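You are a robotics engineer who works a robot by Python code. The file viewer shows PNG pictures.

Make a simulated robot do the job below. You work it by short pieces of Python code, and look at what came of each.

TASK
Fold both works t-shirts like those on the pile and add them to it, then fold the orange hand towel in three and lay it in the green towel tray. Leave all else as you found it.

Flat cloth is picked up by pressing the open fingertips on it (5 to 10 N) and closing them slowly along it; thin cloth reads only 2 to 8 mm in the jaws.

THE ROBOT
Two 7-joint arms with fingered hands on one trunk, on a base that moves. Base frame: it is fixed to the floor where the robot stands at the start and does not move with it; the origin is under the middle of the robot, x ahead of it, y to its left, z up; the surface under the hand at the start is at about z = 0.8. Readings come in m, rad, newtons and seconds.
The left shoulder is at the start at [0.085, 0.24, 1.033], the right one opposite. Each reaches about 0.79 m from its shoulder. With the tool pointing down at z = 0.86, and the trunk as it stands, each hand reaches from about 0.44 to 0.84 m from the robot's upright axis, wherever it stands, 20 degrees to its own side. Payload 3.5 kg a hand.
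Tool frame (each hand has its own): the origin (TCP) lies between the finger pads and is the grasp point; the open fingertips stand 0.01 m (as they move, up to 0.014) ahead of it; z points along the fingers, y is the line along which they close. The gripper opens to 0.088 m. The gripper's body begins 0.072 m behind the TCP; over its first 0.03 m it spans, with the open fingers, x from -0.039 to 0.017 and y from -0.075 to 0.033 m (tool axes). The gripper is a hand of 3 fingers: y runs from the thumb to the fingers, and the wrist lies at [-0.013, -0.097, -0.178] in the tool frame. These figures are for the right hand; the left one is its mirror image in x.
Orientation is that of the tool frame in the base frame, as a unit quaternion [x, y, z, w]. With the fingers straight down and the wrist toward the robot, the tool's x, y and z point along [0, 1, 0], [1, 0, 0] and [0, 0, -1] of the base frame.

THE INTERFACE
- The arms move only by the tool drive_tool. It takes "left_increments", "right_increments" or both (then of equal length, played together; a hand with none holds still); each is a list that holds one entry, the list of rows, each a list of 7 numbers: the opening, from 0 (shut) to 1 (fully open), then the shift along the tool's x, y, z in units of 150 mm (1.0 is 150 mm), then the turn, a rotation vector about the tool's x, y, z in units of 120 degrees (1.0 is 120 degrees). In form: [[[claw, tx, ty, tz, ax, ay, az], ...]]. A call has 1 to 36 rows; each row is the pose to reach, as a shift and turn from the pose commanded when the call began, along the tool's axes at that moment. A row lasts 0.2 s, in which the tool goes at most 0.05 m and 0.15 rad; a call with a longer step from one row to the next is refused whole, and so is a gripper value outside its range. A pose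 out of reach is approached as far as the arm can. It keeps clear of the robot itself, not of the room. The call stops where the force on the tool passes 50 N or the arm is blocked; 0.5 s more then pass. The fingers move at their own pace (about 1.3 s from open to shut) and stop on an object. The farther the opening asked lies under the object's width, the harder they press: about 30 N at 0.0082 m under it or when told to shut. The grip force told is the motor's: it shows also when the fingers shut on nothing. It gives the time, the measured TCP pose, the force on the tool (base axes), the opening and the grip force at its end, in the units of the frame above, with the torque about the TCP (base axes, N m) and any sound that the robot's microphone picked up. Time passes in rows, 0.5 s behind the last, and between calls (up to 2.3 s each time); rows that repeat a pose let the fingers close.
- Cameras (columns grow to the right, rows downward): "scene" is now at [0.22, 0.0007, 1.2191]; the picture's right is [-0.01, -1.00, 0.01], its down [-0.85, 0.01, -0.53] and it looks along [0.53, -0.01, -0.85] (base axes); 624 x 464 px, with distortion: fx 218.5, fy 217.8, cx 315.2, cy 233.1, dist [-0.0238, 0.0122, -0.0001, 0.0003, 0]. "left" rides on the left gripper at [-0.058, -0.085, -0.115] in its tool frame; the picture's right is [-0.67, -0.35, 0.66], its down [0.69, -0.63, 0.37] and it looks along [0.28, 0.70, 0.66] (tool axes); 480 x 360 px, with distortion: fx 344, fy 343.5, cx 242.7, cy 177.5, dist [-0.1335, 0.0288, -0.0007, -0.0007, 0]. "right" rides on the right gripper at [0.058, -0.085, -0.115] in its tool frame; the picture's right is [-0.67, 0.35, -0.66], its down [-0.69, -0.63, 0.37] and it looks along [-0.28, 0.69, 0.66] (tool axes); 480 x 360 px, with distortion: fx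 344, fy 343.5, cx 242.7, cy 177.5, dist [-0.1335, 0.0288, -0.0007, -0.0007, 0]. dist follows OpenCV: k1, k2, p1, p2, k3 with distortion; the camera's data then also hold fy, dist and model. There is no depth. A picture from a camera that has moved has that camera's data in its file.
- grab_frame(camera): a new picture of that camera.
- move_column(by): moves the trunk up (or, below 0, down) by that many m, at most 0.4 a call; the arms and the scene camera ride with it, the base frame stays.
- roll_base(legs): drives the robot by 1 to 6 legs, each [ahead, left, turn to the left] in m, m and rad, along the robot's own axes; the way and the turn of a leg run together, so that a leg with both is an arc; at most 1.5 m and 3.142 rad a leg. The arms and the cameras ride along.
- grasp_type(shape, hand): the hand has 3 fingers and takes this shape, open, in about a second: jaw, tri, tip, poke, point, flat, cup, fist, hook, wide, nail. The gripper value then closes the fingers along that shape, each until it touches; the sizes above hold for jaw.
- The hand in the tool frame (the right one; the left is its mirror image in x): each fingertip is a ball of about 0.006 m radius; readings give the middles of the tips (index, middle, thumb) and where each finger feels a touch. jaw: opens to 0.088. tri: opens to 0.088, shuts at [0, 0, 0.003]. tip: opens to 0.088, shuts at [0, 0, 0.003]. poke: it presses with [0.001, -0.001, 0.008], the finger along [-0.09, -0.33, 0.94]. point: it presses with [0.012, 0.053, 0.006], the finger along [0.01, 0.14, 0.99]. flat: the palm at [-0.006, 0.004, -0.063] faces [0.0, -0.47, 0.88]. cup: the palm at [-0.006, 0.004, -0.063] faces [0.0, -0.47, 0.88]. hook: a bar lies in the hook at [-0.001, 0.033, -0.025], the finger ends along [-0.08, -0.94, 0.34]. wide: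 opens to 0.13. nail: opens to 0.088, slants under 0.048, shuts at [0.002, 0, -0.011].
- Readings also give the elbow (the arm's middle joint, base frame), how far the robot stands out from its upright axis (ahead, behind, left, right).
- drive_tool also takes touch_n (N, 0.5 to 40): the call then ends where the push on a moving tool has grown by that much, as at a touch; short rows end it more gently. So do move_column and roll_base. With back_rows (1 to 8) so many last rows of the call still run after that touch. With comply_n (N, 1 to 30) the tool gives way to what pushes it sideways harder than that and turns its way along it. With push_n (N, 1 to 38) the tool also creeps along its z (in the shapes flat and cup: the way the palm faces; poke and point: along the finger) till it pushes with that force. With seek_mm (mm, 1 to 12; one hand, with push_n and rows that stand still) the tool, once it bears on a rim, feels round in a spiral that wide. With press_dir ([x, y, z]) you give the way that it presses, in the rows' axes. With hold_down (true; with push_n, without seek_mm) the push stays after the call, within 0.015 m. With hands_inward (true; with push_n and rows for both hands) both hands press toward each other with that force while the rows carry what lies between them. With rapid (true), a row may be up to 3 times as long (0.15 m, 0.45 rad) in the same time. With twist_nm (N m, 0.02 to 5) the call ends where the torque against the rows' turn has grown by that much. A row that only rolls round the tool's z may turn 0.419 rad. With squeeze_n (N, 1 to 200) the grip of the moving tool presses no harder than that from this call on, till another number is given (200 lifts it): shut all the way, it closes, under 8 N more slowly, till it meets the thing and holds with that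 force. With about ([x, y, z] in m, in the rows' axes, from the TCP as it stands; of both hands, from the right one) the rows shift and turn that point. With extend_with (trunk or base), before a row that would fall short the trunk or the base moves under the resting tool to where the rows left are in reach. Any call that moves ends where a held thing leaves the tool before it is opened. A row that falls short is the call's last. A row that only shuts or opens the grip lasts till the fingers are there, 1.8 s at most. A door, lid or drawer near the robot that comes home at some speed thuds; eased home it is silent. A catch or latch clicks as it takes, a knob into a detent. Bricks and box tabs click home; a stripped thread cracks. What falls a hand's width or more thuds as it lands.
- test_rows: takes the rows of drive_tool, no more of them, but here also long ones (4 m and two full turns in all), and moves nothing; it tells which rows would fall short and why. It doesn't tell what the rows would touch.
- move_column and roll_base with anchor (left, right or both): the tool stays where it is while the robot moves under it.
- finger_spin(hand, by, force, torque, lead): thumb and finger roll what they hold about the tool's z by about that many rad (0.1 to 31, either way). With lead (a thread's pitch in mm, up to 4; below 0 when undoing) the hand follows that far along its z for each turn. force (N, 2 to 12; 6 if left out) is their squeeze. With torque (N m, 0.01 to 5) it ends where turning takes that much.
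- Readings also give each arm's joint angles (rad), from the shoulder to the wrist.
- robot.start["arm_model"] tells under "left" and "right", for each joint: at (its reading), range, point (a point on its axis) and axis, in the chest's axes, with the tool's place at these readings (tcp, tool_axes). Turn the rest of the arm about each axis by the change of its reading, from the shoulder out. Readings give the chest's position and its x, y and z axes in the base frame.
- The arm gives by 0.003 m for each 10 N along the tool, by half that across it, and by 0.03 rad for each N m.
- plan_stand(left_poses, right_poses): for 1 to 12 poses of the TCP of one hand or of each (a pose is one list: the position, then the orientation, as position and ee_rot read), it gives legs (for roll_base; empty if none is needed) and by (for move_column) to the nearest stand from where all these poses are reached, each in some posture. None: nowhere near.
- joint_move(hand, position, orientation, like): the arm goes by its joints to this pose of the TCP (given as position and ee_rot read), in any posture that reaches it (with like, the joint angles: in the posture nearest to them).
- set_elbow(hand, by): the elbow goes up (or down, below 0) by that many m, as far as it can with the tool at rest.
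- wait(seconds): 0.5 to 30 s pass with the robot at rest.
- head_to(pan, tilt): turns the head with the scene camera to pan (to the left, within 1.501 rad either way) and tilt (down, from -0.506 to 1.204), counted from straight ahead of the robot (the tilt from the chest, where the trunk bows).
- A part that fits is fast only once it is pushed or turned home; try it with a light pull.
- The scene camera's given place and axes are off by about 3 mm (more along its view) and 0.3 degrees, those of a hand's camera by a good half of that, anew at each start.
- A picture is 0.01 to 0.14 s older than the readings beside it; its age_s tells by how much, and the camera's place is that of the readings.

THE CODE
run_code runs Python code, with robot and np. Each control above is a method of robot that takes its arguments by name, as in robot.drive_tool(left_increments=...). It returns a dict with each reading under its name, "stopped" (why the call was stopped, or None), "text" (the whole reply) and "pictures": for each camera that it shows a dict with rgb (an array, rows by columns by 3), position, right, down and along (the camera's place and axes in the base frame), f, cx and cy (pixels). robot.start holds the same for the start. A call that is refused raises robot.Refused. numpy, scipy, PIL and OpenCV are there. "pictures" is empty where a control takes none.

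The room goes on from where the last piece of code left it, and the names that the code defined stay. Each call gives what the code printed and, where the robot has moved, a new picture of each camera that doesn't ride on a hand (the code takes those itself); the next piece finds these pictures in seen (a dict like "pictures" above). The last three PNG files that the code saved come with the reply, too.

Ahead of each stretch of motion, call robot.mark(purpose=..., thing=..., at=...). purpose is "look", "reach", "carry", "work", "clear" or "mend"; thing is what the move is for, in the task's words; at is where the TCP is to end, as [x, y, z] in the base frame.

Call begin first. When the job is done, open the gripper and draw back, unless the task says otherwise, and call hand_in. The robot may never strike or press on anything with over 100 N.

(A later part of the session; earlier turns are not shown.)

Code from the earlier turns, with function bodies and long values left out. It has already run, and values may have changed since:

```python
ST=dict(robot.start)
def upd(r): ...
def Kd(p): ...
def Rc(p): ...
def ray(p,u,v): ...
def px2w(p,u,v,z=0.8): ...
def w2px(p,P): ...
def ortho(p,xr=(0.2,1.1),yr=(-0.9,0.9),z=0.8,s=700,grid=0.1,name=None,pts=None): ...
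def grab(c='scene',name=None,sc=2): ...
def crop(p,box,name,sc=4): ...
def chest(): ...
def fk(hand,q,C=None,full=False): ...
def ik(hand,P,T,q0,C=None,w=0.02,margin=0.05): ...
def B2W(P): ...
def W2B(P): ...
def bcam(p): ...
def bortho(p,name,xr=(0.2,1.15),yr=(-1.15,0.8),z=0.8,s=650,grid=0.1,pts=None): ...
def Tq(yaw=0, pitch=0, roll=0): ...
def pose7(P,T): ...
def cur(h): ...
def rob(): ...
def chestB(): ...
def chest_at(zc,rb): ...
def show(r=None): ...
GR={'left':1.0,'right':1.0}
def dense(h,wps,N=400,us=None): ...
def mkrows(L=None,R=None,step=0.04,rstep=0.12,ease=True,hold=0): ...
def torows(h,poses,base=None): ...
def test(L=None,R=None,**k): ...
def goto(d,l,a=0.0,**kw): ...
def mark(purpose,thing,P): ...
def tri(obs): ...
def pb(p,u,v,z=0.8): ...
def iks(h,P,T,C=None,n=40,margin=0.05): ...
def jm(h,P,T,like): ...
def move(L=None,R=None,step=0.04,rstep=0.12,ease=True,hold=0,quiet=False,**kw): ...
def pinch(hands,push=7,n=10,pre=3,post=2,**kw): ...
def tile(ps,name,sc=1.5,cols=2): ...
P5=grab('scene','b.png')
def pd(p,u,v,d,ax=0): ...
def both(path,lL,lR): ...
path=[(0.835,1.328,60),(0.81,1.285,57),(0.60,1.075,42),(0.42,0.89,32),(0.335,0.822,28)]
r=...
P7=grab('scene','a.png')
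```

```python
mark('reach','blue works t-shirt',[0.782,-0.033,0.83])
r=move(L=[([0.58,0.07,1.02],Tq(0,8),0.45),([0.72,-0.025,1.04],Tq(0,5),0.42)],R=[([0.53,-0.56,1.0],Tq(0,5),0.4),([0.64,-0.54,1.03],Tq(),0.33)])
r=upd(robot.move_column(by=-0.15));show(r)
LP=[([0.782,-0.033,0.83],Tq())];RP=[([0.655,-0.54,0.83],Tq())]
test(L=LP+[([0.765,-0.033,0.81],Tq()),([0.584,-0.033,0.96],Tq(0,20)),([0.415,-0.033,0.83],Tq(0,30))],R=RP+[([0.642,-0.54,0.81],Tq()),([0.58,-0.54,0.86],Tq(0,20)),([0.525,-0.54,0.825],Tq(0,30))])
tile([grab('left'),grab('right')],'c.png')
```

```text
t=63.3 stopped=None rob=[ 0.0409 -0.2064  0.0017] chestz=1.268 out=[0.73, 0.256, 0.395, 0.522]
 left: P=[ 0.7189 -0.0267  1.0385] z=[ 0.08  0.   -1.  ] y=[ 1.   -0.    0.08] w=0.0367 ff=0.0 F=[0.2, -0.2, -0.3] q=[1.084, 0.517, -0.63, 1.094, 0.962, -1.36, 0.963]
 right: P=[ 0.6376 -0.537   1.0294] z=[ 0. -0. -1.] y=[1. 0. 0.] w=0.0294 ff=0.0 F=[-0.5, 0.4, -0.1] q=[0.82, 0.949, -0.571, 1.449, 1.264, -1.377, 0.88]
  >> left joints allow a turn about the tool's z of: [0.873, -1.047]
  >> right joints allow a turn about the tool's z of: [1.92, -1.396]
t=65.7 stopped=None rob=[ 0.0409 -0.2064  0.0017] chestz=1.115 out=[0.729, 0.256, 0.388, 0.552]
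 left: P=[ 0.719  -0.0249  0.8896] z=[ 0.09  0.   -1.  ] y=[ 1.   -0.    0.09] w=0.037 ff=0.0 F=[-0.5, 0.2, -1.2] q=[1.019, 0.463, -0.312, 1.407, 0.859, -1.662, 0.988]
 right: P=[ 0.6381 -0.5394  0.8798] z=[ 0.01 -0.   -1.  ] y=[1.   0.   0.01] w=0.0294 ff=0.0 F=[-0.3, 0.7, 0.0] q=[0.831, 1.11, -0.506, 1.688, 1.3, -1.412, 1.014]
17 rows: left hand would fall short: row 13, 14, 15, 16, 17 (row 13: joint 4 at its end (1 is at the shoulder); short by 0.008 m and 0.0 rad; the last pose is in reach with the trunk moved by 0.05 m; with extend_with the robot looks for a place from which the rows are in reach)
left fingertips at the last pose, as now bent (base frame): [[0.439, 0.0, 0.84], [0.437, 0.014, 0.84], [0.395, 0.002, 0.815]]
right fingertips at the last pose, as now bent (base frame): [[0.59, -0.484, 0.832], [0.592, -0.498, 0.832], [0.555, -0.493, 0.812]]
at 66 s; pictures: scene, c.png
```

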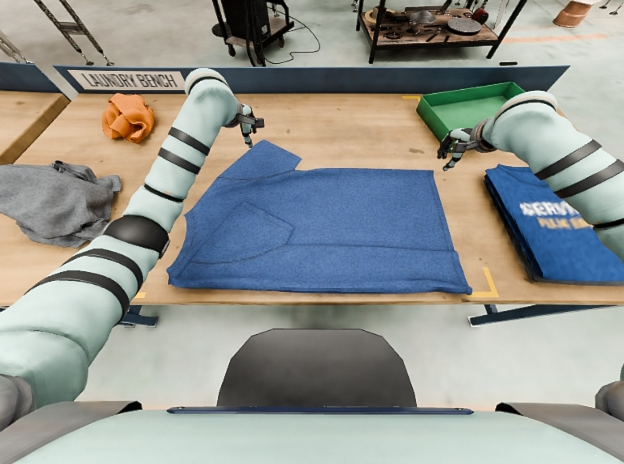

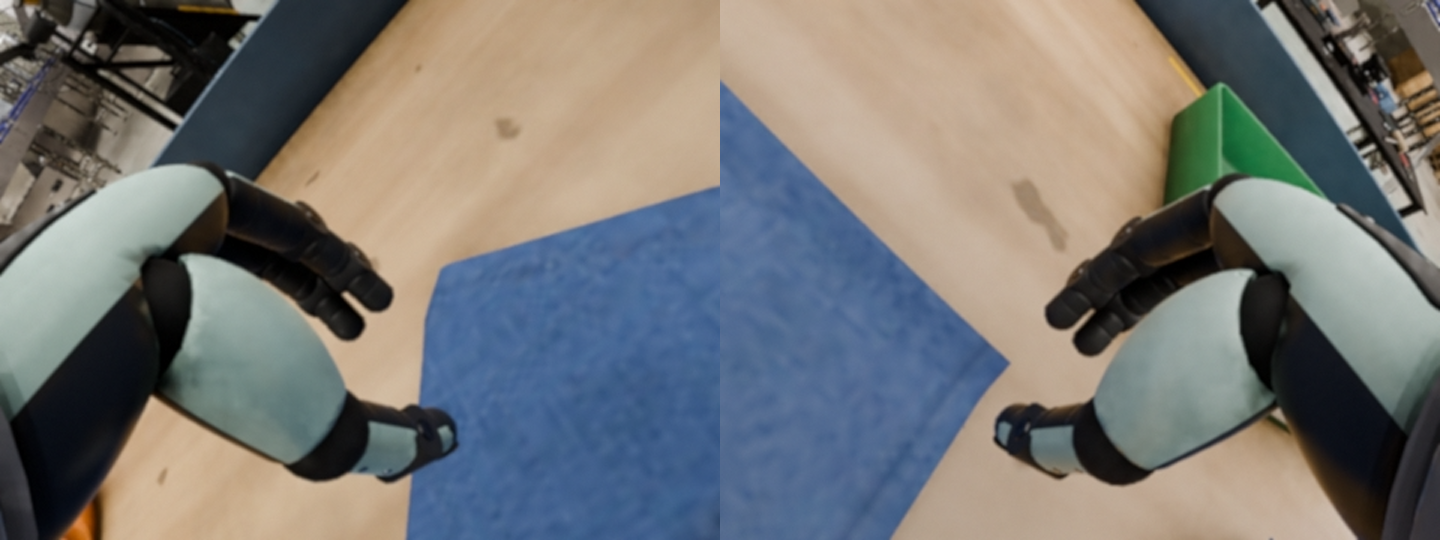

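```python
pl=grab('left');pr=grab('right')
print(pb(pl,441/1.5,268/1.5,0.803),pb(pr,290/1.5,362/1.5,0.803))
for T in(Tq(0,12),Tq(-20,20),Tq(-15,12)):
    test(L=LP+[([0.765,-0.033,0.81],Tq()),([0.584,-0.033,0.96],Tq(0,10)),([0.415,-0.033,0.83],T)])
```

```text
[ 0.82   -0.0313  0.803 ] [ 0.6771 -0.5549  0.803 ]
17 rows: left hand would fall short: row 14, 15, 16, 17 (row 14: joint 4 at its end (1 is at the shoulder); short by 0.007 m and 0.0 rad; the last pose is in reach with the trunk moved by 0.05 m; with extend_with the robot looks for a place from which the rows are in reach)
left fingertips at the last pose, as now bent (base frame): [[0.441, 0.001, 0.833], [0.439, 0.014, 0.832], [0.392, 0.001, 0.822]]
17 rows: left hand would fall short: row 14, 15, 16, 17 (row 14: joint 4 at its end (1 is at the shoulder); short by 0.02 m and 0.035 rad; the last pose is in reach with the trunk moved by 0.05 m; with extend_with the robot looks for a place from which the rows are in reach)
left fingertips at the last pose, as now bent (base frame): [[0.438, -0.008, 0.836], [0.441, 0.006, 0.836], [0.394, 0.009, 0.819]]
17 rows: left hand would fall short: row 15, 16, 17 (row 15: joint 4 at its end (1 is at the shoulder); short by 0.039 m and 0.035 rad; the last pose is in reach with the trunk moved by 0.05 m; with extend_with the robot looks for a place from which the rows are in reach)
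left fingertips at the last pose, as now bent (base frame): [[0.439, -0.006, 0.833], [0.441, 0.008, 0.832], [0.392, 0.008, 0.822]]
at 66 s; pictures: scene
```

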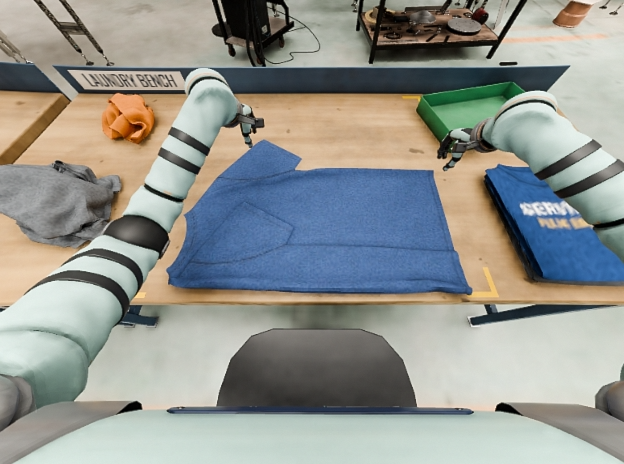

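```python
def pinch(hands,push=7,n=8,pre=3,post=2,keep='thumb',**kw):
    a={}
    for h in hands:
        g=GR[h];k=keep[h] if isinstance(keep,dict) else keep
        s={'thumb':-1,'fingers':1,'mid':0}[k]*max(g*0.088-0.003,0)/2/0.15
        rows=[[g,0,0,0,0,0,0]]*pre+[[float(g*(1-(i+1)/n)),0,float(s*(i+1)/n),0,0,0,0] for i in range(n)]
        a[h+'_increments']=[rows+[rows[-1]]*post]
    r=upd(robot.drive_tool(**a,push_n=push,**kw))
    for h in hands: GR[h]=0.0
    show(r);return r
mark('reach','blue works t-shirt',[0.78,-0.033,0.812])
r=move(L=[([0.775,-0.033,0.845],Tq()),([0.779,-0.033,0.815],Tq())],R=[([0.648,-0.536,0.845],Tq()),([0.650,-0.536,0.815],Tq())],step=0.025)
pl=grab('left');pr=grab('right')
r=pinch(['left','right'],pre=4,n=7)
mark('work','blue works t-shirt',[0.584,-0.033,0.96])
r=move(L=[([0.73,-0.033,0.86],Tq(0,4))],R=[([0.625,-0.536,0.835],Tq(0,4))],step=0.025)
tile([pl,pr,grab('left'),grab('right')],'c.png')
P8=grab('scene','a.png')
```

```text
t=68.2 stopped=None rob=[ 0.0408 -0.2064  0.0017] chestz=1.115 out=[0.791, 0.256, 0.333, 0.534]
 left: P=[ 0.7788 -0.034   0.8123] z=[-0.  0. -1.] y=[ 1. -0. -0.] w=0.037 ff=0.1 F=[-0.1, 0.0, 0.3] q=[1.229, 0.342, -0.396, 0.738, 0.77, -1.223, 0.707]
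 right: P=[ 0.6511 -0.5372  0.8136] z=[-0.01 -0.   -1.  ] y=[ 1.   -0.   -0.01] w=0.0294 ff=0.0 F=[-0.7, 0.2, 0.0] q=[0.789, 0.998, -0.555, 1.555, 1.157, -1.276, 0.93]
  >> left joints allow a turn about the tool's z of: [0.524, -0.524]
  >> right joints allow a turn about the tool's z of: [2.094, -1.571]
t=71.2 stopped=stopped in row 13 (left hand): the held thing left the tool; the commanded pose is now the measured one rob=[ 0.0408 -0.2064  0.0017] chestz=1.114 out=[0.758, 0.256, 0.347, 0.54]
 left: P=[ 0.7608 -0.0338  0.8119] z=[-0.  0. -1.] y=[ 1. -0. -0.] w=0.0 ff=0.0 F=[-1.1, 1.1, 9.2] q=[1.15, 0.36, -0.386, 0.89, 0.764, -1.302, 0.771]
 right: P=[ 0.6387 -0.5369  0.8121] z=[ 0. -0. -1.] y=[ 1. -0.  0.] w=0.0046 ff=30.6 F=[-0.1, 0.4, 2.4] q=[0.749, 1.018, -0.546, 1.607, 1.138, -1.267, 0.958]
  >> left joints allow a turn about the tool's z of: [0.698, -0.873]
  >> right joints allow a turn about the tool's z of: [2.094, -1.745]
  >> stopped in row 13 (left hand): the held thing left the tool; the commanded pose is now the measured one
t=73.4 stopped=None rob=[ 0.0408 -0.2064  0.0017] chestz=1.114 out=[0.722, 0.256, 0.375, 0.555]
 left: P=[ 0.7318 -0.0329  0.8545] z=[ 0.07 -0.   -1.  ] y=[1.   0.   0.07] w=0.0 ff=29.9 F=[-0.1, 0.0, -0.2] q=[1.025, 0.417, -0.335, 1.278, 0.78, -1.532, 0.934]
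 right: P=[ 0.6259 -0.5355  0.8332] z=[ 0.07  0.   -1.  ] y=[ 1.   -0.    0.07] w=0.0035 ff=30.3 F=[0.1, 0.7, 0.2] q=[0.689, 1.08, -0.501, 1.747, 1.096, -1.262, 1.035]
  >> left joints allow a turn about the tool's z of: [1.222, -1.396]
  >> right joints allow a turn about the tool's z of: [1.396, -2.269]
at 76 s; pictures: scene, c.png, a.png
```

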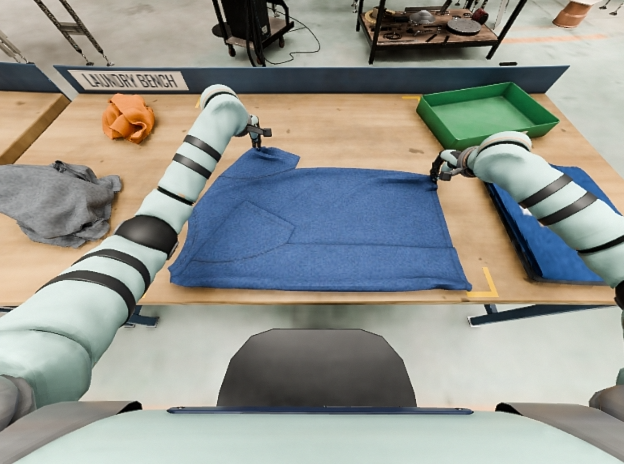

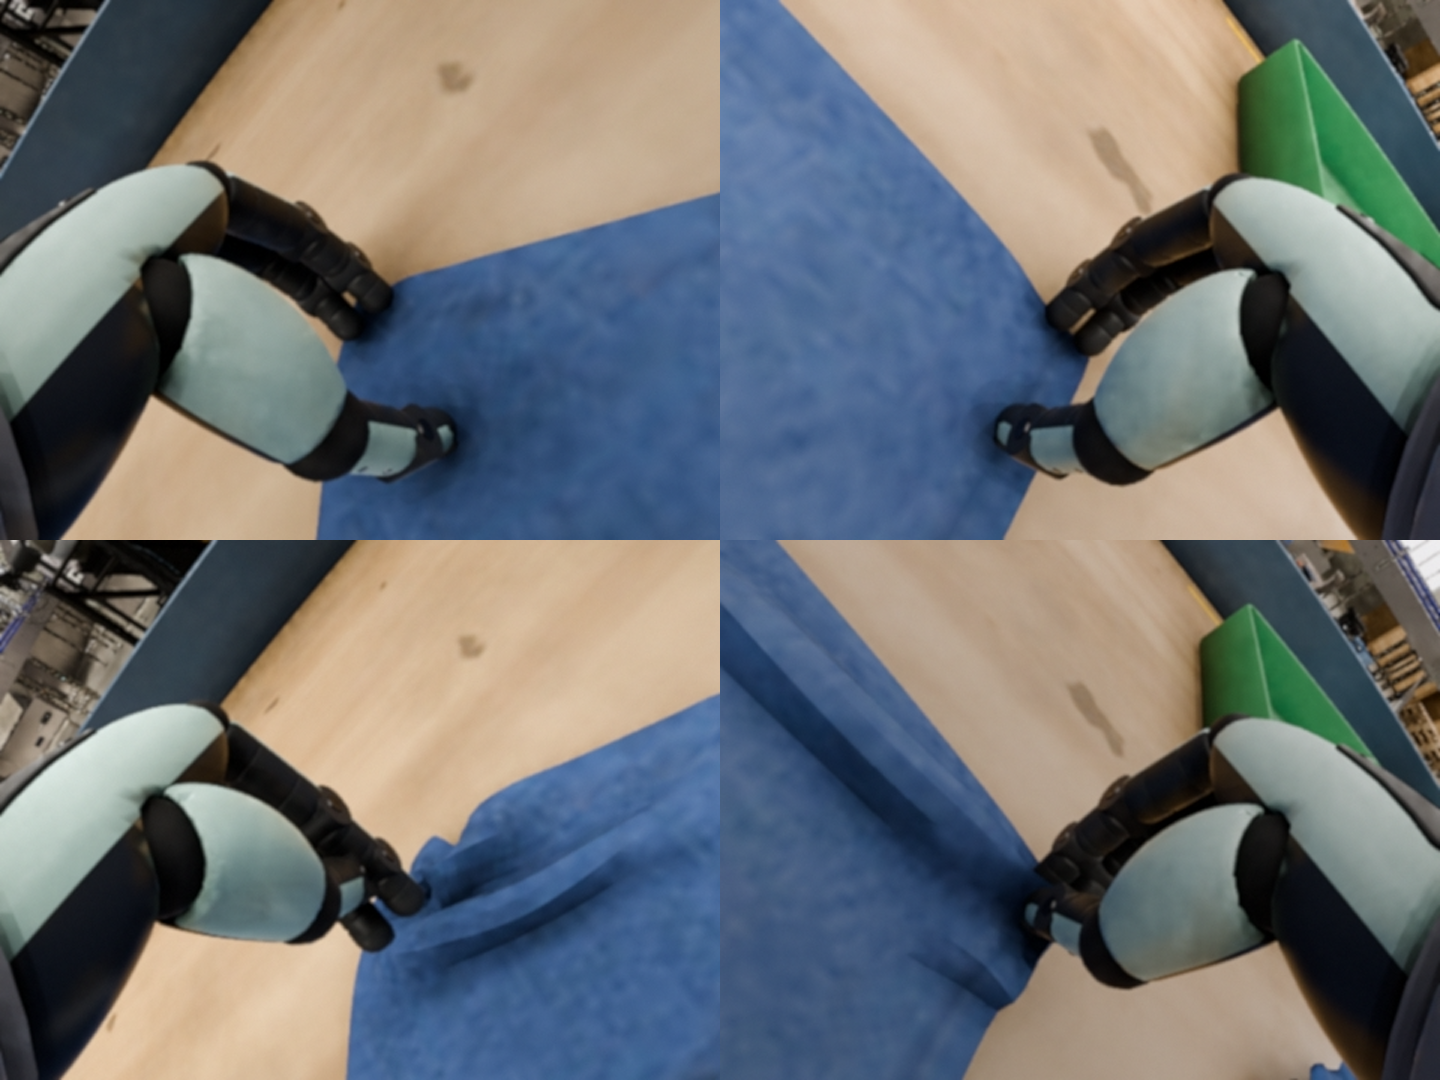

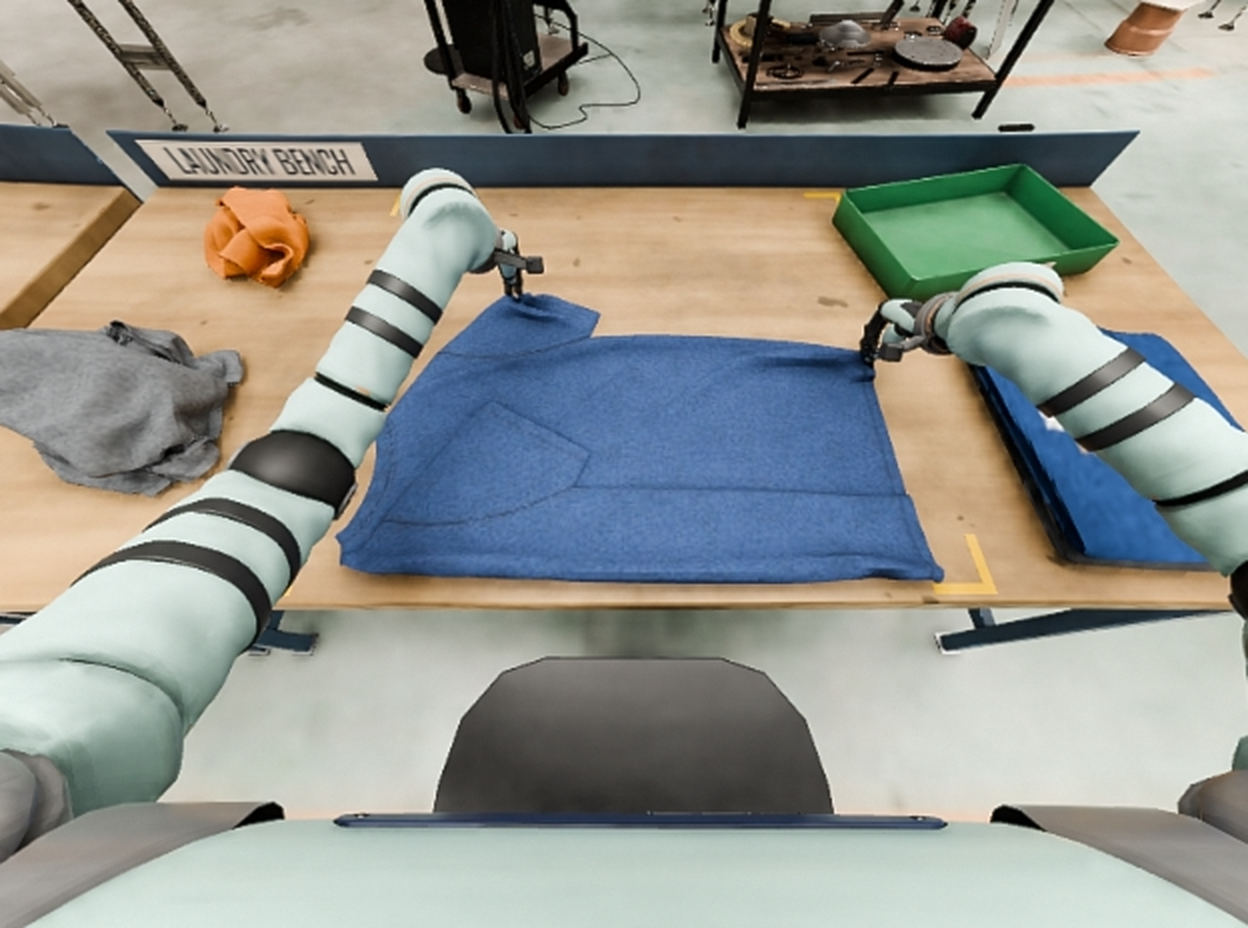

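```python
print(ST['left_fingertips'],ST['right_fingertips'])
mark('mend','blue works t-shirt',[0.745,-0.04,0.845])
r=move(L=[([0.745,-0.04,0.845],Tq(),0.7)],hold=2)
pl=grab('left','a.png');P8=grab('scene')
bortho(pl,'b.png',xr=(0.6,0.9),yr=(-0.25,0.1),z=0.805,s=2400,grid=0.02)
print(ST['left_fingertips'])
```

```text
[[-0.0057, -0.0034, 0.001], [0.0089, -0.0063, -0.0009], [0.0015, 0.0109, -0.0027]] [[0.0047, 0.009, 0.003], [-0.0073, 0.0054, 0.0028], [0.0018, -0.0029, 0.0003]]
t=77.9 stopped=None rob=[ 0.0408 -0.2064  0.0017] chestz=1.114 out=[0.749, 0.256, 0.356, 0.555]
 left: P=[ 0.7454 -0.04    0.844 ] z=[ 0.  0. -1.] y=[ 1.   -0.01  0.  ] w=0.0144 ff=0.2 F=[-0.2, -0.5, -0.3] q=[1.112, 0.379, -0.344, 1.096, 0.808, -1.506, 0.878]
 right: P=[ 0.6258 -0.5356  0.833 ] z=[ 0.07  0.   -1.  ] y=[ 1.   -0.    0.07] w=0.0035 ff=29.9 F=[0.4, -0.4, 1.1] q=[0.688, 1.08, -0.501, 1.749, 1.096, -1.262, 1.035]
  >> left joints allow a turn about the tool's z of: [1.047, -1.047]
[[-0.0044, -0.0018, -0.0029], [0.0089, 0.0024, -0.0068], [0.0009, 0.0087, -0.0058]]
at 79 s; pictures: scene, a.png, b.png
```

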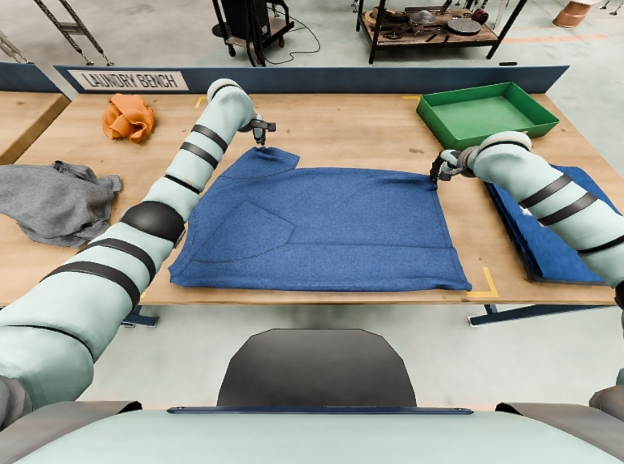

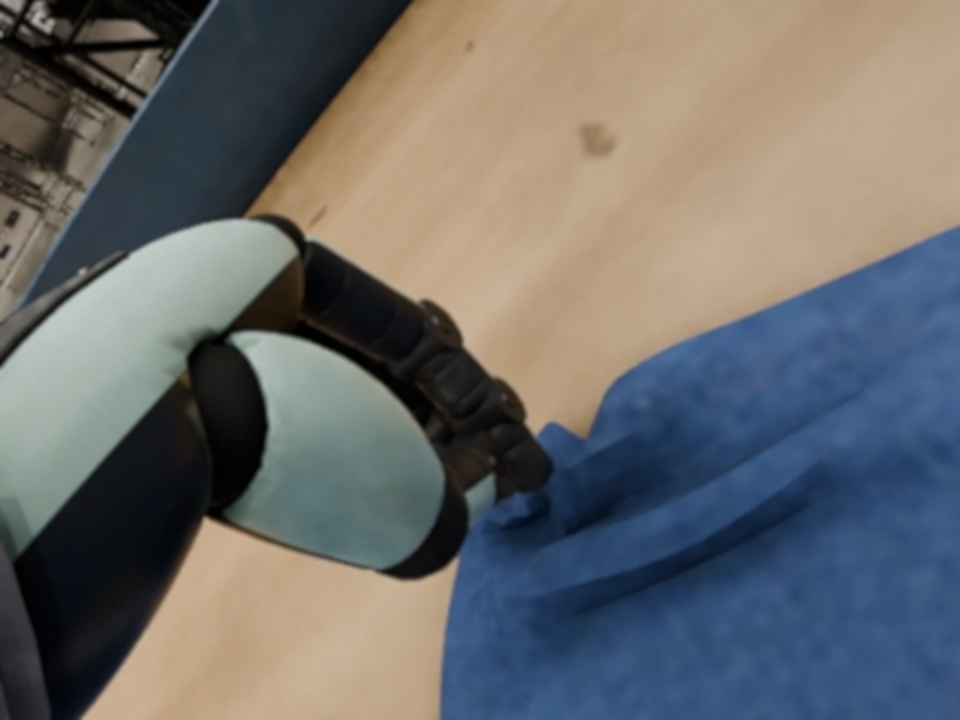

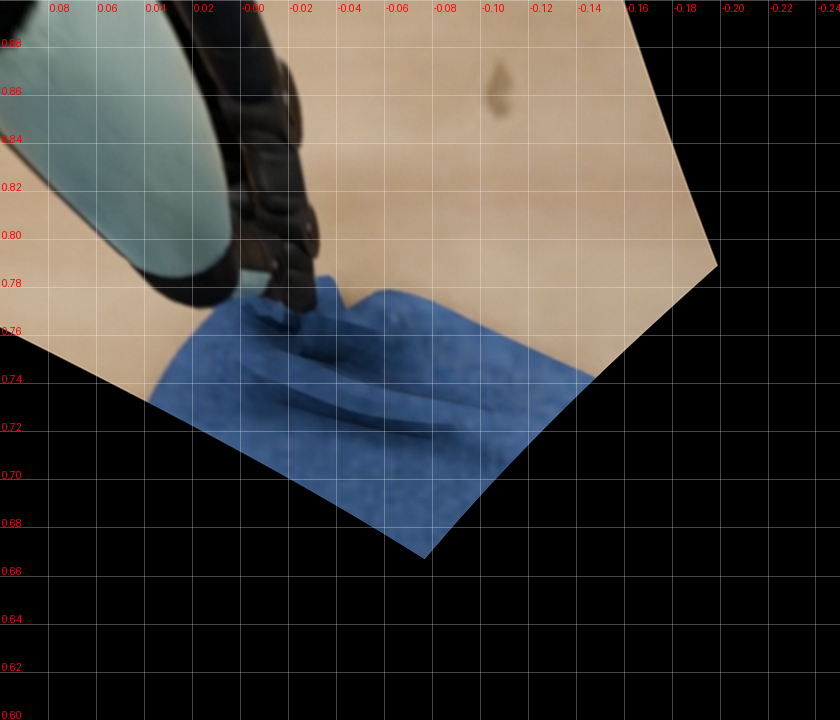

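```python
def grip(h,g,n=3,**kw):
    hs=[h] if isinstance(h,str) else h
    r=upd(robot.drive_tool(**{x+'_increments':[[[g,0,0,0,0,0,0]]*n] for x in hs},**kw))
    for x in hs: GR[x]=g
    return r
mark('mend','left fingers',cur('left')[0])
r=grip('left',1.0,3);show(r)
print(ST['left_fingertips'])
pl=grab('left','a.png')
```

```text
t=81.0 stopped=None rob=[ 0.0408 -0.2064  0.0017] chestz=1.114 out=[0.768, 0.256, 0.356, 0.555]
 left: P=[ 0.7453 -0.0399  0.8439] z=[ 0.  0. -1.] y=[ 1.   -0.01  0.  ] w=0.0869 ff=0.0 F=[-0.4, -0.4, 1.2] q=[1.112, 0.379, -0.344, 1.096, 0.808, -1.506, 0.878]
 right: P=[ 0.6258 -0.5355  0.8331] z=[ 0.07  0.   -1.  ] y=[ 1.   -0.    0.07] w=0.0035 ff=29.1 F=[0.1, -0.1, 0.4] q=[0.688, 1.08, -0.501, 1.749, 1.096, -1.262, 1.035]
  >> left joints allow a turn about the tool's z of: [1.047, -1.047]
[[-0.0041, 0.0475, 0.0038], [0.0096, 0.0503, 0.0028], [-0.0001, -0.0498, 0.0013]]
at 81 s; pictures: scene, a.png
```

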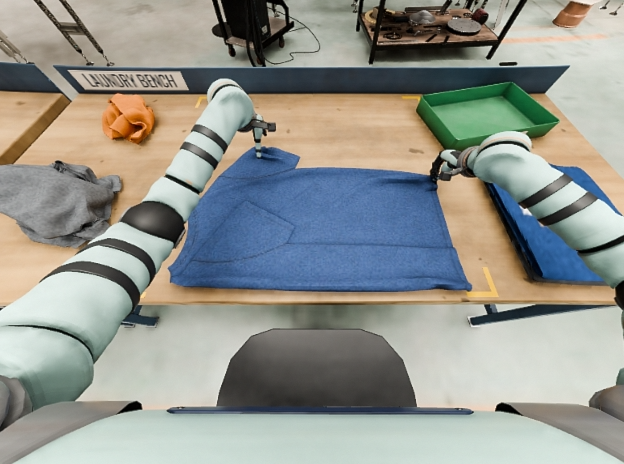

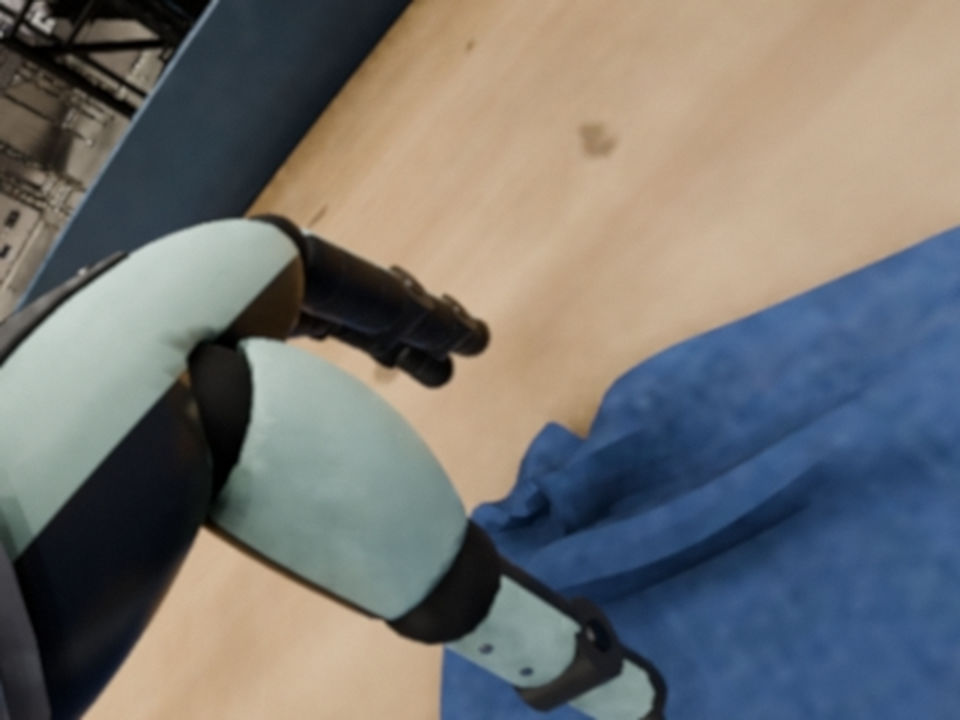

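```python
def pinch(hands,push=6,n=8,pre=3,post=1,keep='thumb',gend=0.03,sq=18,up=0.005,**kw):
    a={}
    for h in hands:
        g=GR[h];k=keep[h] if isinstance(keep,dict) else keep
        s={'thumb':-1,'fingers':1,'mid':0}[k]*max(g*0.088-0.003,0)/2/0.15
        rows=[[g,0,0,0,0,0,0]]*pre+[[float(g+(gend-g)*(i+1)/n),0,float(s*(i+1)/n),0,0,0,0] for i in range(n)]
        a[h+'_increments']=[rows+[rows[-1]]*post]
    r=upd(robot.drive_tool(**a,push_n=push,squeeze_n=sq,**kw))
    print('closed:',[(h,ST[h+'_grip_width'],ST[h+'_finger_force'],ST[h+'_contact_force'],cur(h)[0]) for h in hands],r['stopped'])
    for h in hands: GR[h]=0.0
    return r
def held(h):
    t=np.array(ST[h+'_fingertips']);return f"{h}: w={ST[h+'_grip_width']} ff={ST[h+'_finger_force']} gap={((t[0,1]+t[1,1])/2-t[2,1]):.4f} tips={t.tolist()}"
mark('mend','blue works t-shirt',[0.76,-0.03,0.813])
r=move(L=[([0.76,-0.03,0.835],Tq(),0.62),([0.762,-0.03,0.815],Tq(),0.5)],step=0.02)
pl=grab('left')
r=pinch(['left'],n=7)
print(held('left'))
pl1=grab('left')
mark('work','blue works t-shirt',[0.584,-0.033,0.96])
r=move(L=[([0.715,-0.03,0.855],Tq(0,4))],step=0.015)
print(held('left'))
tile([pl,pl1,grab('left'),grab('scene')],'c.png')
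```

```text
t=82.5 stopped=None rob=[ 0.0408 -0.2064  0.0017] chestz=1.114 out=[0.776, 0.256, 0.349, 0.555]
 left: P=[ 0.7607 -0.0288  0.8176] z=[-0.  0. -1.] y=[ 1.  0. -0.] w=0.0371 ff=0.0 F=[-0.6, 0.4, 0.7] q=[1.143, 0.367, -0.368, 0.922, 0.764, -1.339, 0.785]
 right: P=[ 0.6258 -0.5355  0.8331] z=[ 0.07  0.   -1.  ] y=[ 1.   -0.    0.07] w=0.0035 ff=29.8 F=[-0.5, 0.4, 0.6] q=[0.688, 1.08, -0.501, 1.749, 1.096, -1.262, 1.035]
  >> left joints allow a turn about the tool's z of: [0.698, -0.873]
closed: [('left', 0.0089, 18.0, [2.1, -1.3, 5.8], array([ 0.7407, -0.0308,  0.8096]))] None
left: w=0.0089 ff=18.0 gap=0.0119 tips=[[-0.0034, 0.0105, 0.0029], [0.0092, 0.0068, 0.0018], [-0.0024, -0.0033, 0.0001]]
t=87.0 stopped=None rob=[ 0.0408 -0.2064  0.0017] chestz=1.115 out=[0.714, 0.256, 0.379, 0.555]
 left: P=[ 0.7141 -0.0298  0.8513] z=[ 0.06  0.   -1.  ] y=[1.   0.01 0.06] w=0.0038 ff=17.9 F=[0.4, -0.4, -0.7] q=[0.969, 0.417, -0.312, 1.367, 0.787, -1.599, 0.958]
 right: P=[ 0.6252 -0.5342  0.8335] z=[ 0.07  0.   -1.  ] y=[ 1.   -0.    0.07] w=0.0032 ff=30.7 F=[-0.9, 0.0, 0.4] q=[0.689, 1.08, -0.501, 1.747, 1.096, -1.262, 1.035]
  >> left joints allow a turn about the tool's z of: [1.396, -1.396]
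left: w=0.0038 ff=17.9 gap=0.0089 tips=[[-0.0091, 0.0073, 0.0026], [0.0103, 0.0057, 0.0023], [-0.0021, -0.0024, 0.0007]]
at 87 s; pictures: scene, c.png
```

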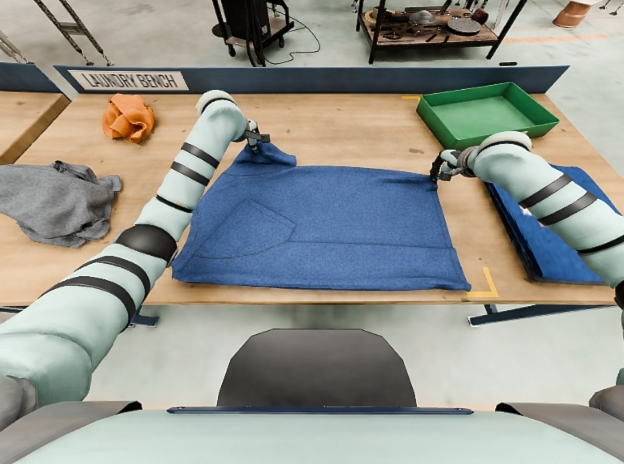

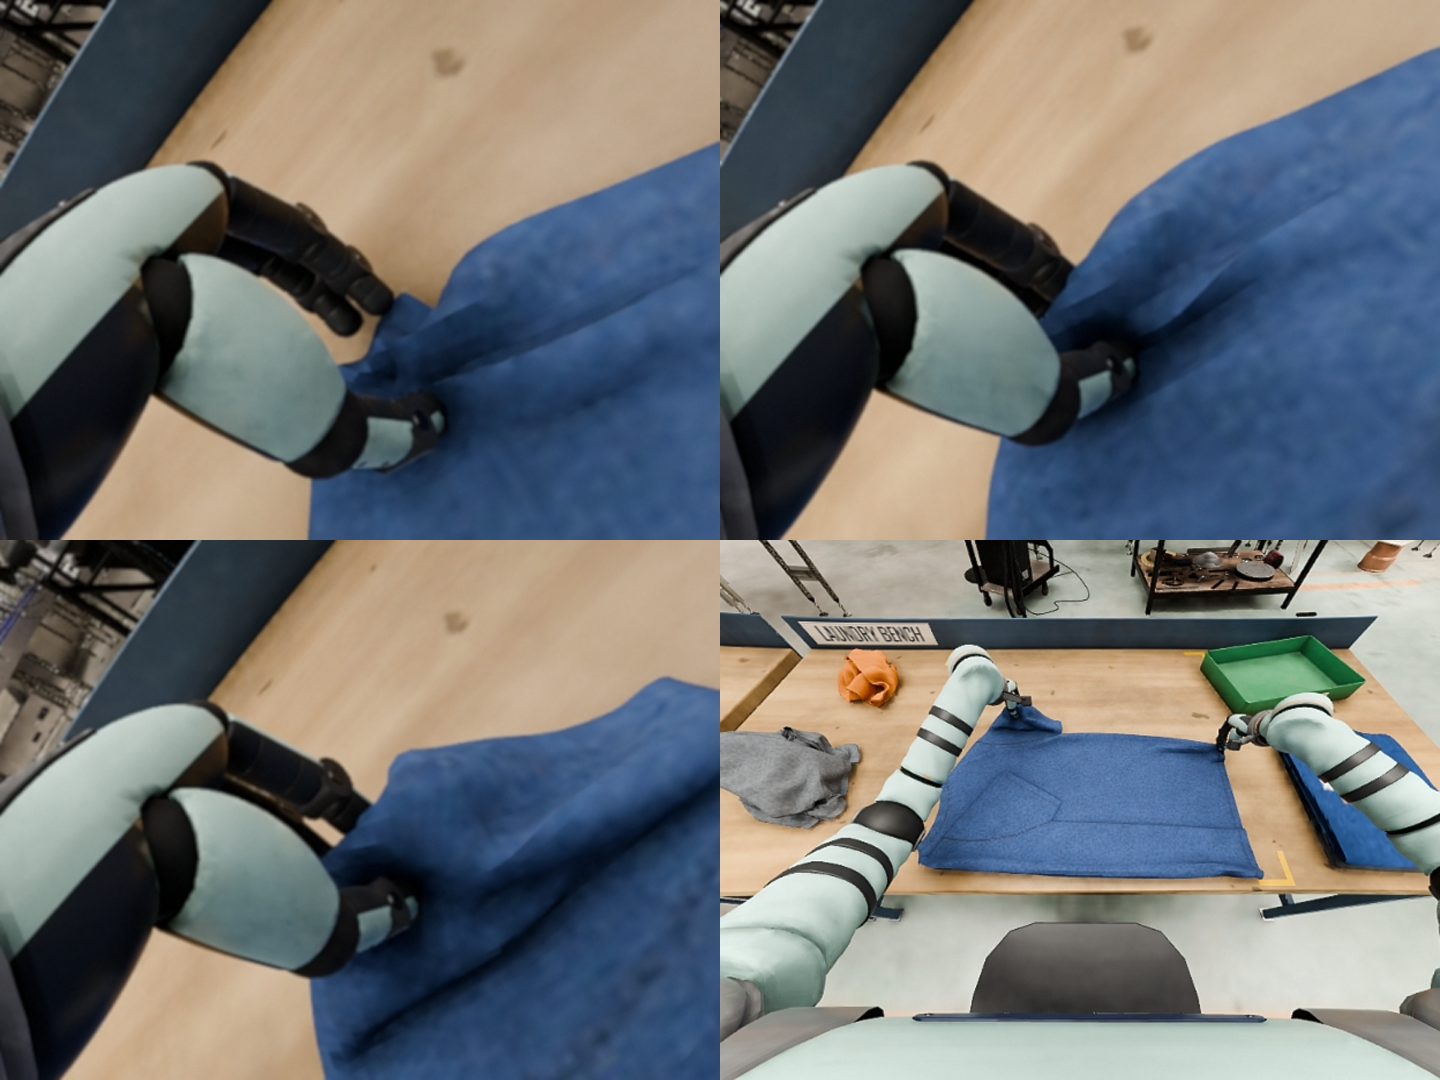

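```python
mark('work','blue works t-shirt',[0.44,-0.03,0.83])
r=move(L=[([0.665,-0.03,0.87],Tq(0,8))],R=[([0.605,-0.536,0.845],Tq(0,8))],step=0.025)
r=upd(robot.move_column(by=0.06,anchor='right'));show(r)
P8=grab('scene');bortho(P8,'a.png',xr=(0.2,1.0),yr=(-0.7,0.3),s=1000)
test(L=[([0.585,-0.03,0.945],Tq(0,15)),([0.50,-0.03,0.89],Tq(0,22)),([0.44,-0.03,0.83],Tq(0,25))],R=[([0.58,-0.536,0.86],Tq(0,15)),([0.55,-0.536,0.845],Tq(0,22)),([0.525,-0.536,0.826],Tq(0,25))])
```

```text
t=88.6 stopped=None rob=[ 0.0409 -0.2064  0.0017] chestz=1.115 out=[0.662, 0.256, 0.396, 0.569]
 left: P=[ 0.6657 -0.0298  0.8706] z=[ 0.14  0.   -0.99] y=[ 0.99 -0.    0.14] w=0.0038 ff=17.4 F=[-0.7, -0.4, 1.0] q=[0.819, 0.44, -0.286, 1.7, 0.778, -1.737, 1.061]
 right: P=[ 0.6067 -0.5366  0.844 ] z=[ 0.14 -0.   -0.99] y=[ 0.99 -0.    0.14] w=0.0032 ff=30.0 F=[-0.3, 0.8, 0.2] q=[0.59, 1.136, -0.449, 1.88, 1.016, -1.223, 1.101]
  >> left joints allow a turn about the tool's z of: [2.269, -2.094]
  >> right joints allow a turn about the tool's z of: [2.618, -4.712]
t=90.4 stopped=None rob=[ 0.0408 -0.2064  0.0017] chestz=1.177 out=[0.663, 0.256, 0.339, 0.546]
 left: P=[ 0.6664 -0.0292  0.9287] z=[ 0.14  0.   -0.99] y=[ 0.99 -0.01  0.14] w=0.0038 ff=17.8 F=[0.2, -0.4, -0.2] q=[0.763, 0.243, -0.124, 1.578, 0.621, -1.681, 0.838]
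 right: P=[ 0.6056 -0.5372  0.8438] z=[ 0.14  0.   -0.99] y=[ 0.99 -0.    0.14] w=0.0032 ff=29.5 F=[0.0, 0.9, 0.7] q=[0.541, 0.99, -0.55, 1.681, 0.862, -1.059, 1.0]
9 rows: every row is in reach
left fingertips at the last pose, as now bent (base frame): [[0.45, 0.0, 0.833], [0.446, 0.018, 0.833], [0.438, 0.006, 0.83]]
right fingertips at the last pose, as now bent (base frame): [[0.579, -0.481, 0.828], [0.576, -0.494, 0.827], [0.568, -0.485, 0.825]]
at 91 s; pictures: scene, a.png
```

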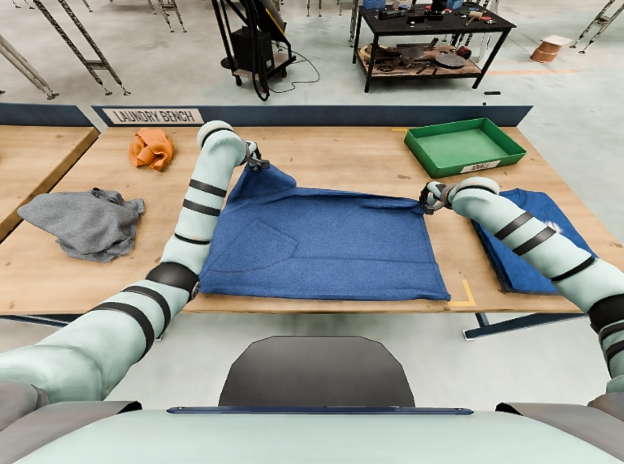

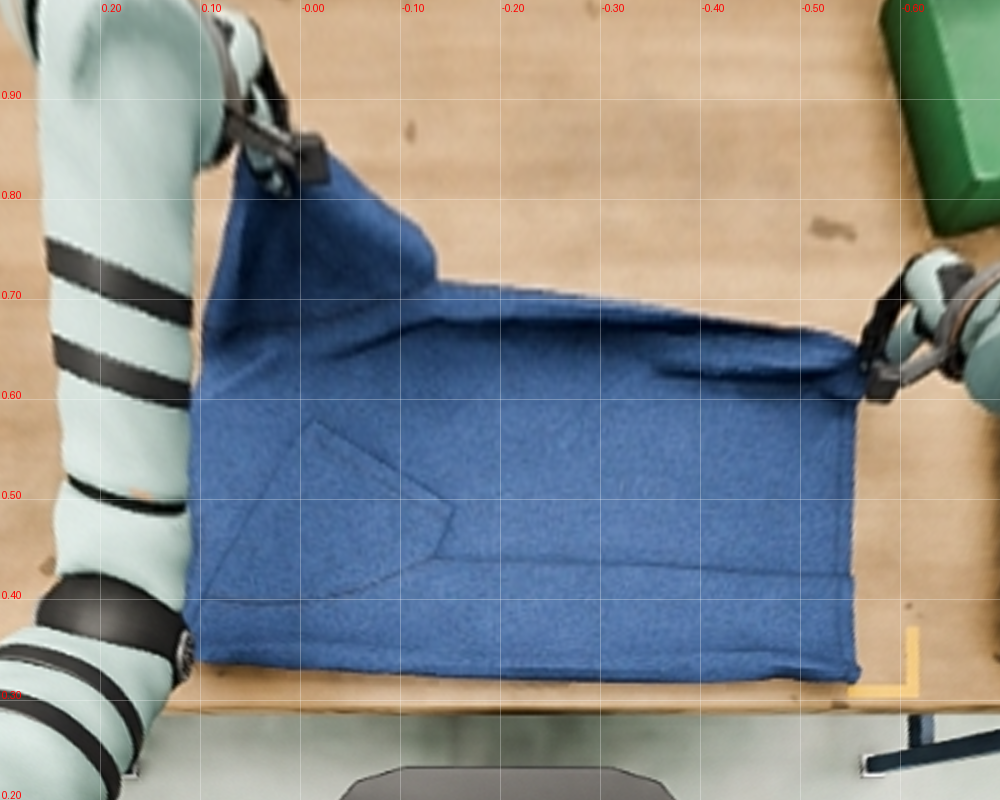

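```python
mark('work','blue works t-shirt',[0.46,-0.03,0.83])
r=move(L=[([0.595,-0.03,0.94],Tq(0,15)),([0.515,-0.03,0.89],Tq(0,24)),([0.46,-0.03,0.833],Tq(0,28))],R=[([0.585,-0.536,0.855],Tq(0,15)),([0.555,-0.536,0.845],Tq(0,24)),([0.532,-0.536,0.828],Tq(0,28))],step=0.025)
P8=grab('scene');bortho(P8,'a.png',xr=(0.2,0.8),yr=(-0.7,0.3),s=1200)
tile([grab('left'),grab('right')],'c.png')
```

```text
t=93.4 stopped=None rob=[ 0.0408 -0.2064  0.0017] chestz=1.177 out=[0.516, 0.256, 0.401, 0.543]
 left: P=[ 0.4601 -0.0301  0.8348] z=[ 0.46 -0.   -0.89] y=[ 0.89 -0.    0.46] w=0.0038 ff=17.7 F=[-0.9, 0.5, 0.3] q=[-0.089, 0.354, -0.447, 2.227, -0.113, -1.096, 0.988]
 right: P=[ 0.5321 -0.5363  0.8276] z=[ 0.47 -0.   -0.88] y=[0.88 0.   0.47] w=0.0001 ff=29.8 F=[0.0, 0.0, 0.5] q=[0.051, 0.874, -0.326, 1.953, 0.119, -0.735, 1.166]
  >> left joints allow a turn about the tool's z of: [6.283, -0.524]
  >> right joints allow a turn about the tool's z of: [1.571, -4.887]
at 94 s; pictures: scene, a.png, c.png
```

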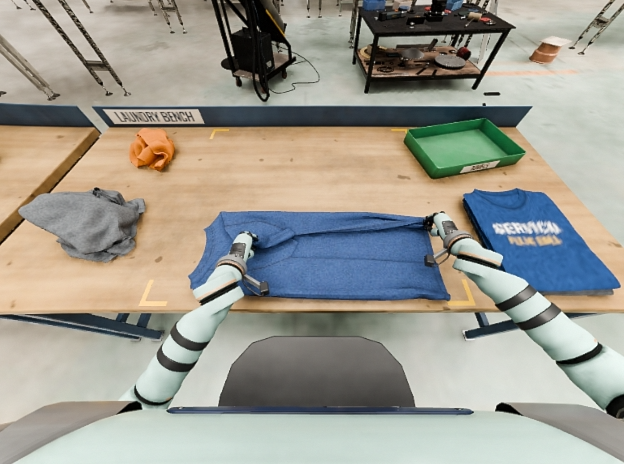

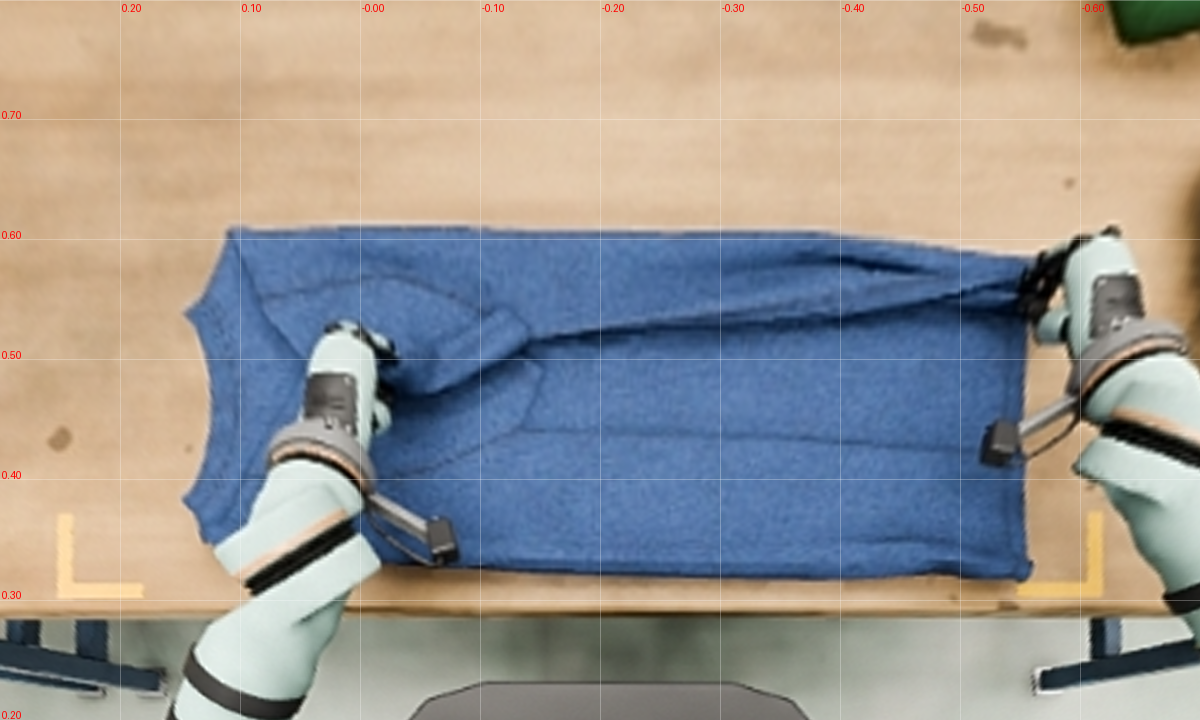

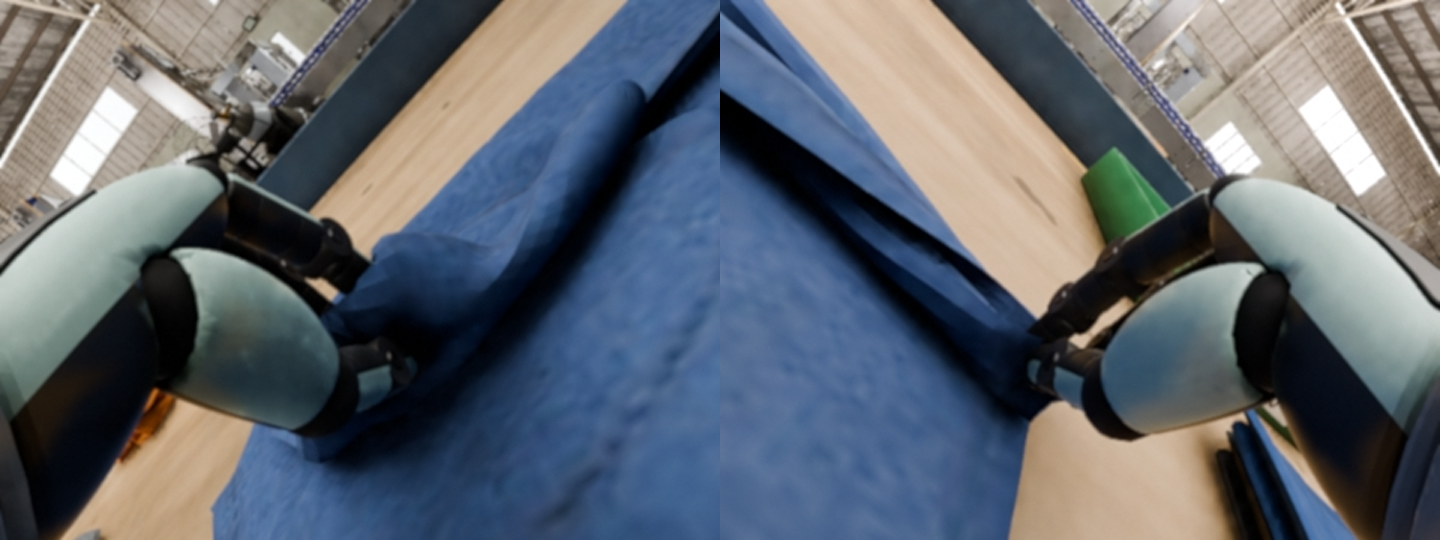

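```python
L=[([0.448,-0.03,0.826],Tq(0,10),0.3),([0.43,-0.03,0.821],Tq(0,0),0.35),([0.385,-0.03,0.821],Tq(0,0),0.35),([0.37,-0.03,0.85],Tq(0,0),0.35),([0.39,0.05,0.92],Tq(0,0),0.5)]
R=[([0.52,-0.536,0.822],Tq(0,10),0.3),([0.505,-0.536,0.818],Tq(0,0),0.35),([0.465,-0.536,0.818],Tq(0,0),0.35),([0.45,-0.536,0.85],Tq(0,0),0.35),([0.45,-0.58,0.92],Tq(0,0),0.5)]
test(L=L,R=R)
L[-1]=([0.42,0.08,0.90],Tq(0,0),0.5)
r=test(L=L,R=R)
```

```text
11 rows: left hand would fall short: row 8, 9, 10, 11 (row 8: the arm would meet the robot's body; short by 0.022 m and 0.0 rad; another posture of the arm reaches the last pose; with extend_with the robot looks for a place from which the rows are in reach)
left fingertips at the last pose, as now bent (base frame): [[0.392, 0.075, 0.917], [0.388, 0.093, 0.918], [0.38, 0.081, 0.919]]
right fingertips at the last pose, as now bent (base frame): [[0.507, -0.531, 0.917], [0.503, -0.548, 0.919], [0.498, -0.536, 0.921]]
12 rows: left hand would fall short: row 8, 9, 10, 11 (row 8: joint 4 at its end (1 is at the shoulder); short by 0.01 m and 0.0 rad; another posture of the arm reaches the last pose; with extend_with the robot looks for a place from which the rows are in reach)
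left fingertips at the last pose, as now bent (base frame): [[0.419, 0.108, 0.897], [0.415, 0.126, 0.898], [0.407, 0.114, 0.899]]
right fingertips at the last pose, as now bent (base frame): [[0.507, -0.531, 0.917], [0.503, -0.548, 0.919], [0.498, -0.536, 0.921]]
at 94 s; pictures: scene
```

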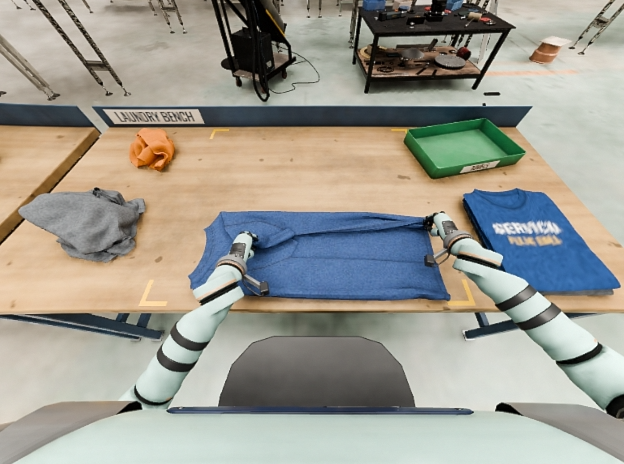

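```python
mark('clear','blue works t-shirt',[0.385,-0.03,0.91])
r=move(L=L[:3],R=R[:3],step=0.015)
pl=grab('left');pr=grab('right')
r=upd(robot.move_column(by=0.09));show(r)
P8=grab('scene');bortho(P8,'a.png',xr=(0.2,0.8),yr=(-0.7,0.3),s=1200)
tile([pl,pr,grab('left'),grab('right')],'c.png')
```

```text
t=96.2 stopped=None rob=[ 0.0409 -0.2064  0.0017] chestz=1.177 out=[0.476, 0.256, 0.367, 0.586]
 left: P=[ 0.3837 -0.0303  0.8219] z=[ 0.01 -0.   -1.  ] y=[1.   0.   0.01] w=0.0303 ff=0.0 F=[0.4, 0.2, 0.4] q=[-0.089, 0.248, -0.368, 2.377, 0.469, -1.813, 0.981]
 right: P=[ 0.4655 -0.5355  0.8192] z=[ 0. -0. -1.] y=[1. 0. 0.] w=0.0296 ff=0.0 F=[0.0, 0.5, -0.1] q=[0.187, 1.162, -0.473, 2.089, 0.845, -1.173, 1.211]
  >> left joints allow a turn about the tool's z of: [5.585, -0.524]
  >> right joints allow a turn about the tool's z of: [2.269, -4.887]
t=98.3 stopped=None rob=[ 0.0408 -0.2064  0.0017] chestz=1.268 out=[0.475, 0.256, 0.3, 0.574]
 left: P=[ 0.3836 -0.0327  0.9106] z=[ 0.  0. -1.] y=[ 1. -0.  0.] w=0.0312 ff=0.1 F=[-0.4, -0.4, 0.3] q=[-0.188, -0.103, -0.202, 2.292, 0.353, -1.733, 0.569]
 right: P=[ 0.4655 -0.5364  0.9064] z=[ 0. -0. -1.] y=[1. 0. 0.] w=0.0296 ff=0.0 F=[-0.4, 0.6, -0.6] q=[0.176, 1.066, -0.469, 2.0, 0.876, -1.201, 1.117]
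at 98 s; pictures: scene, a.png, c.png
```

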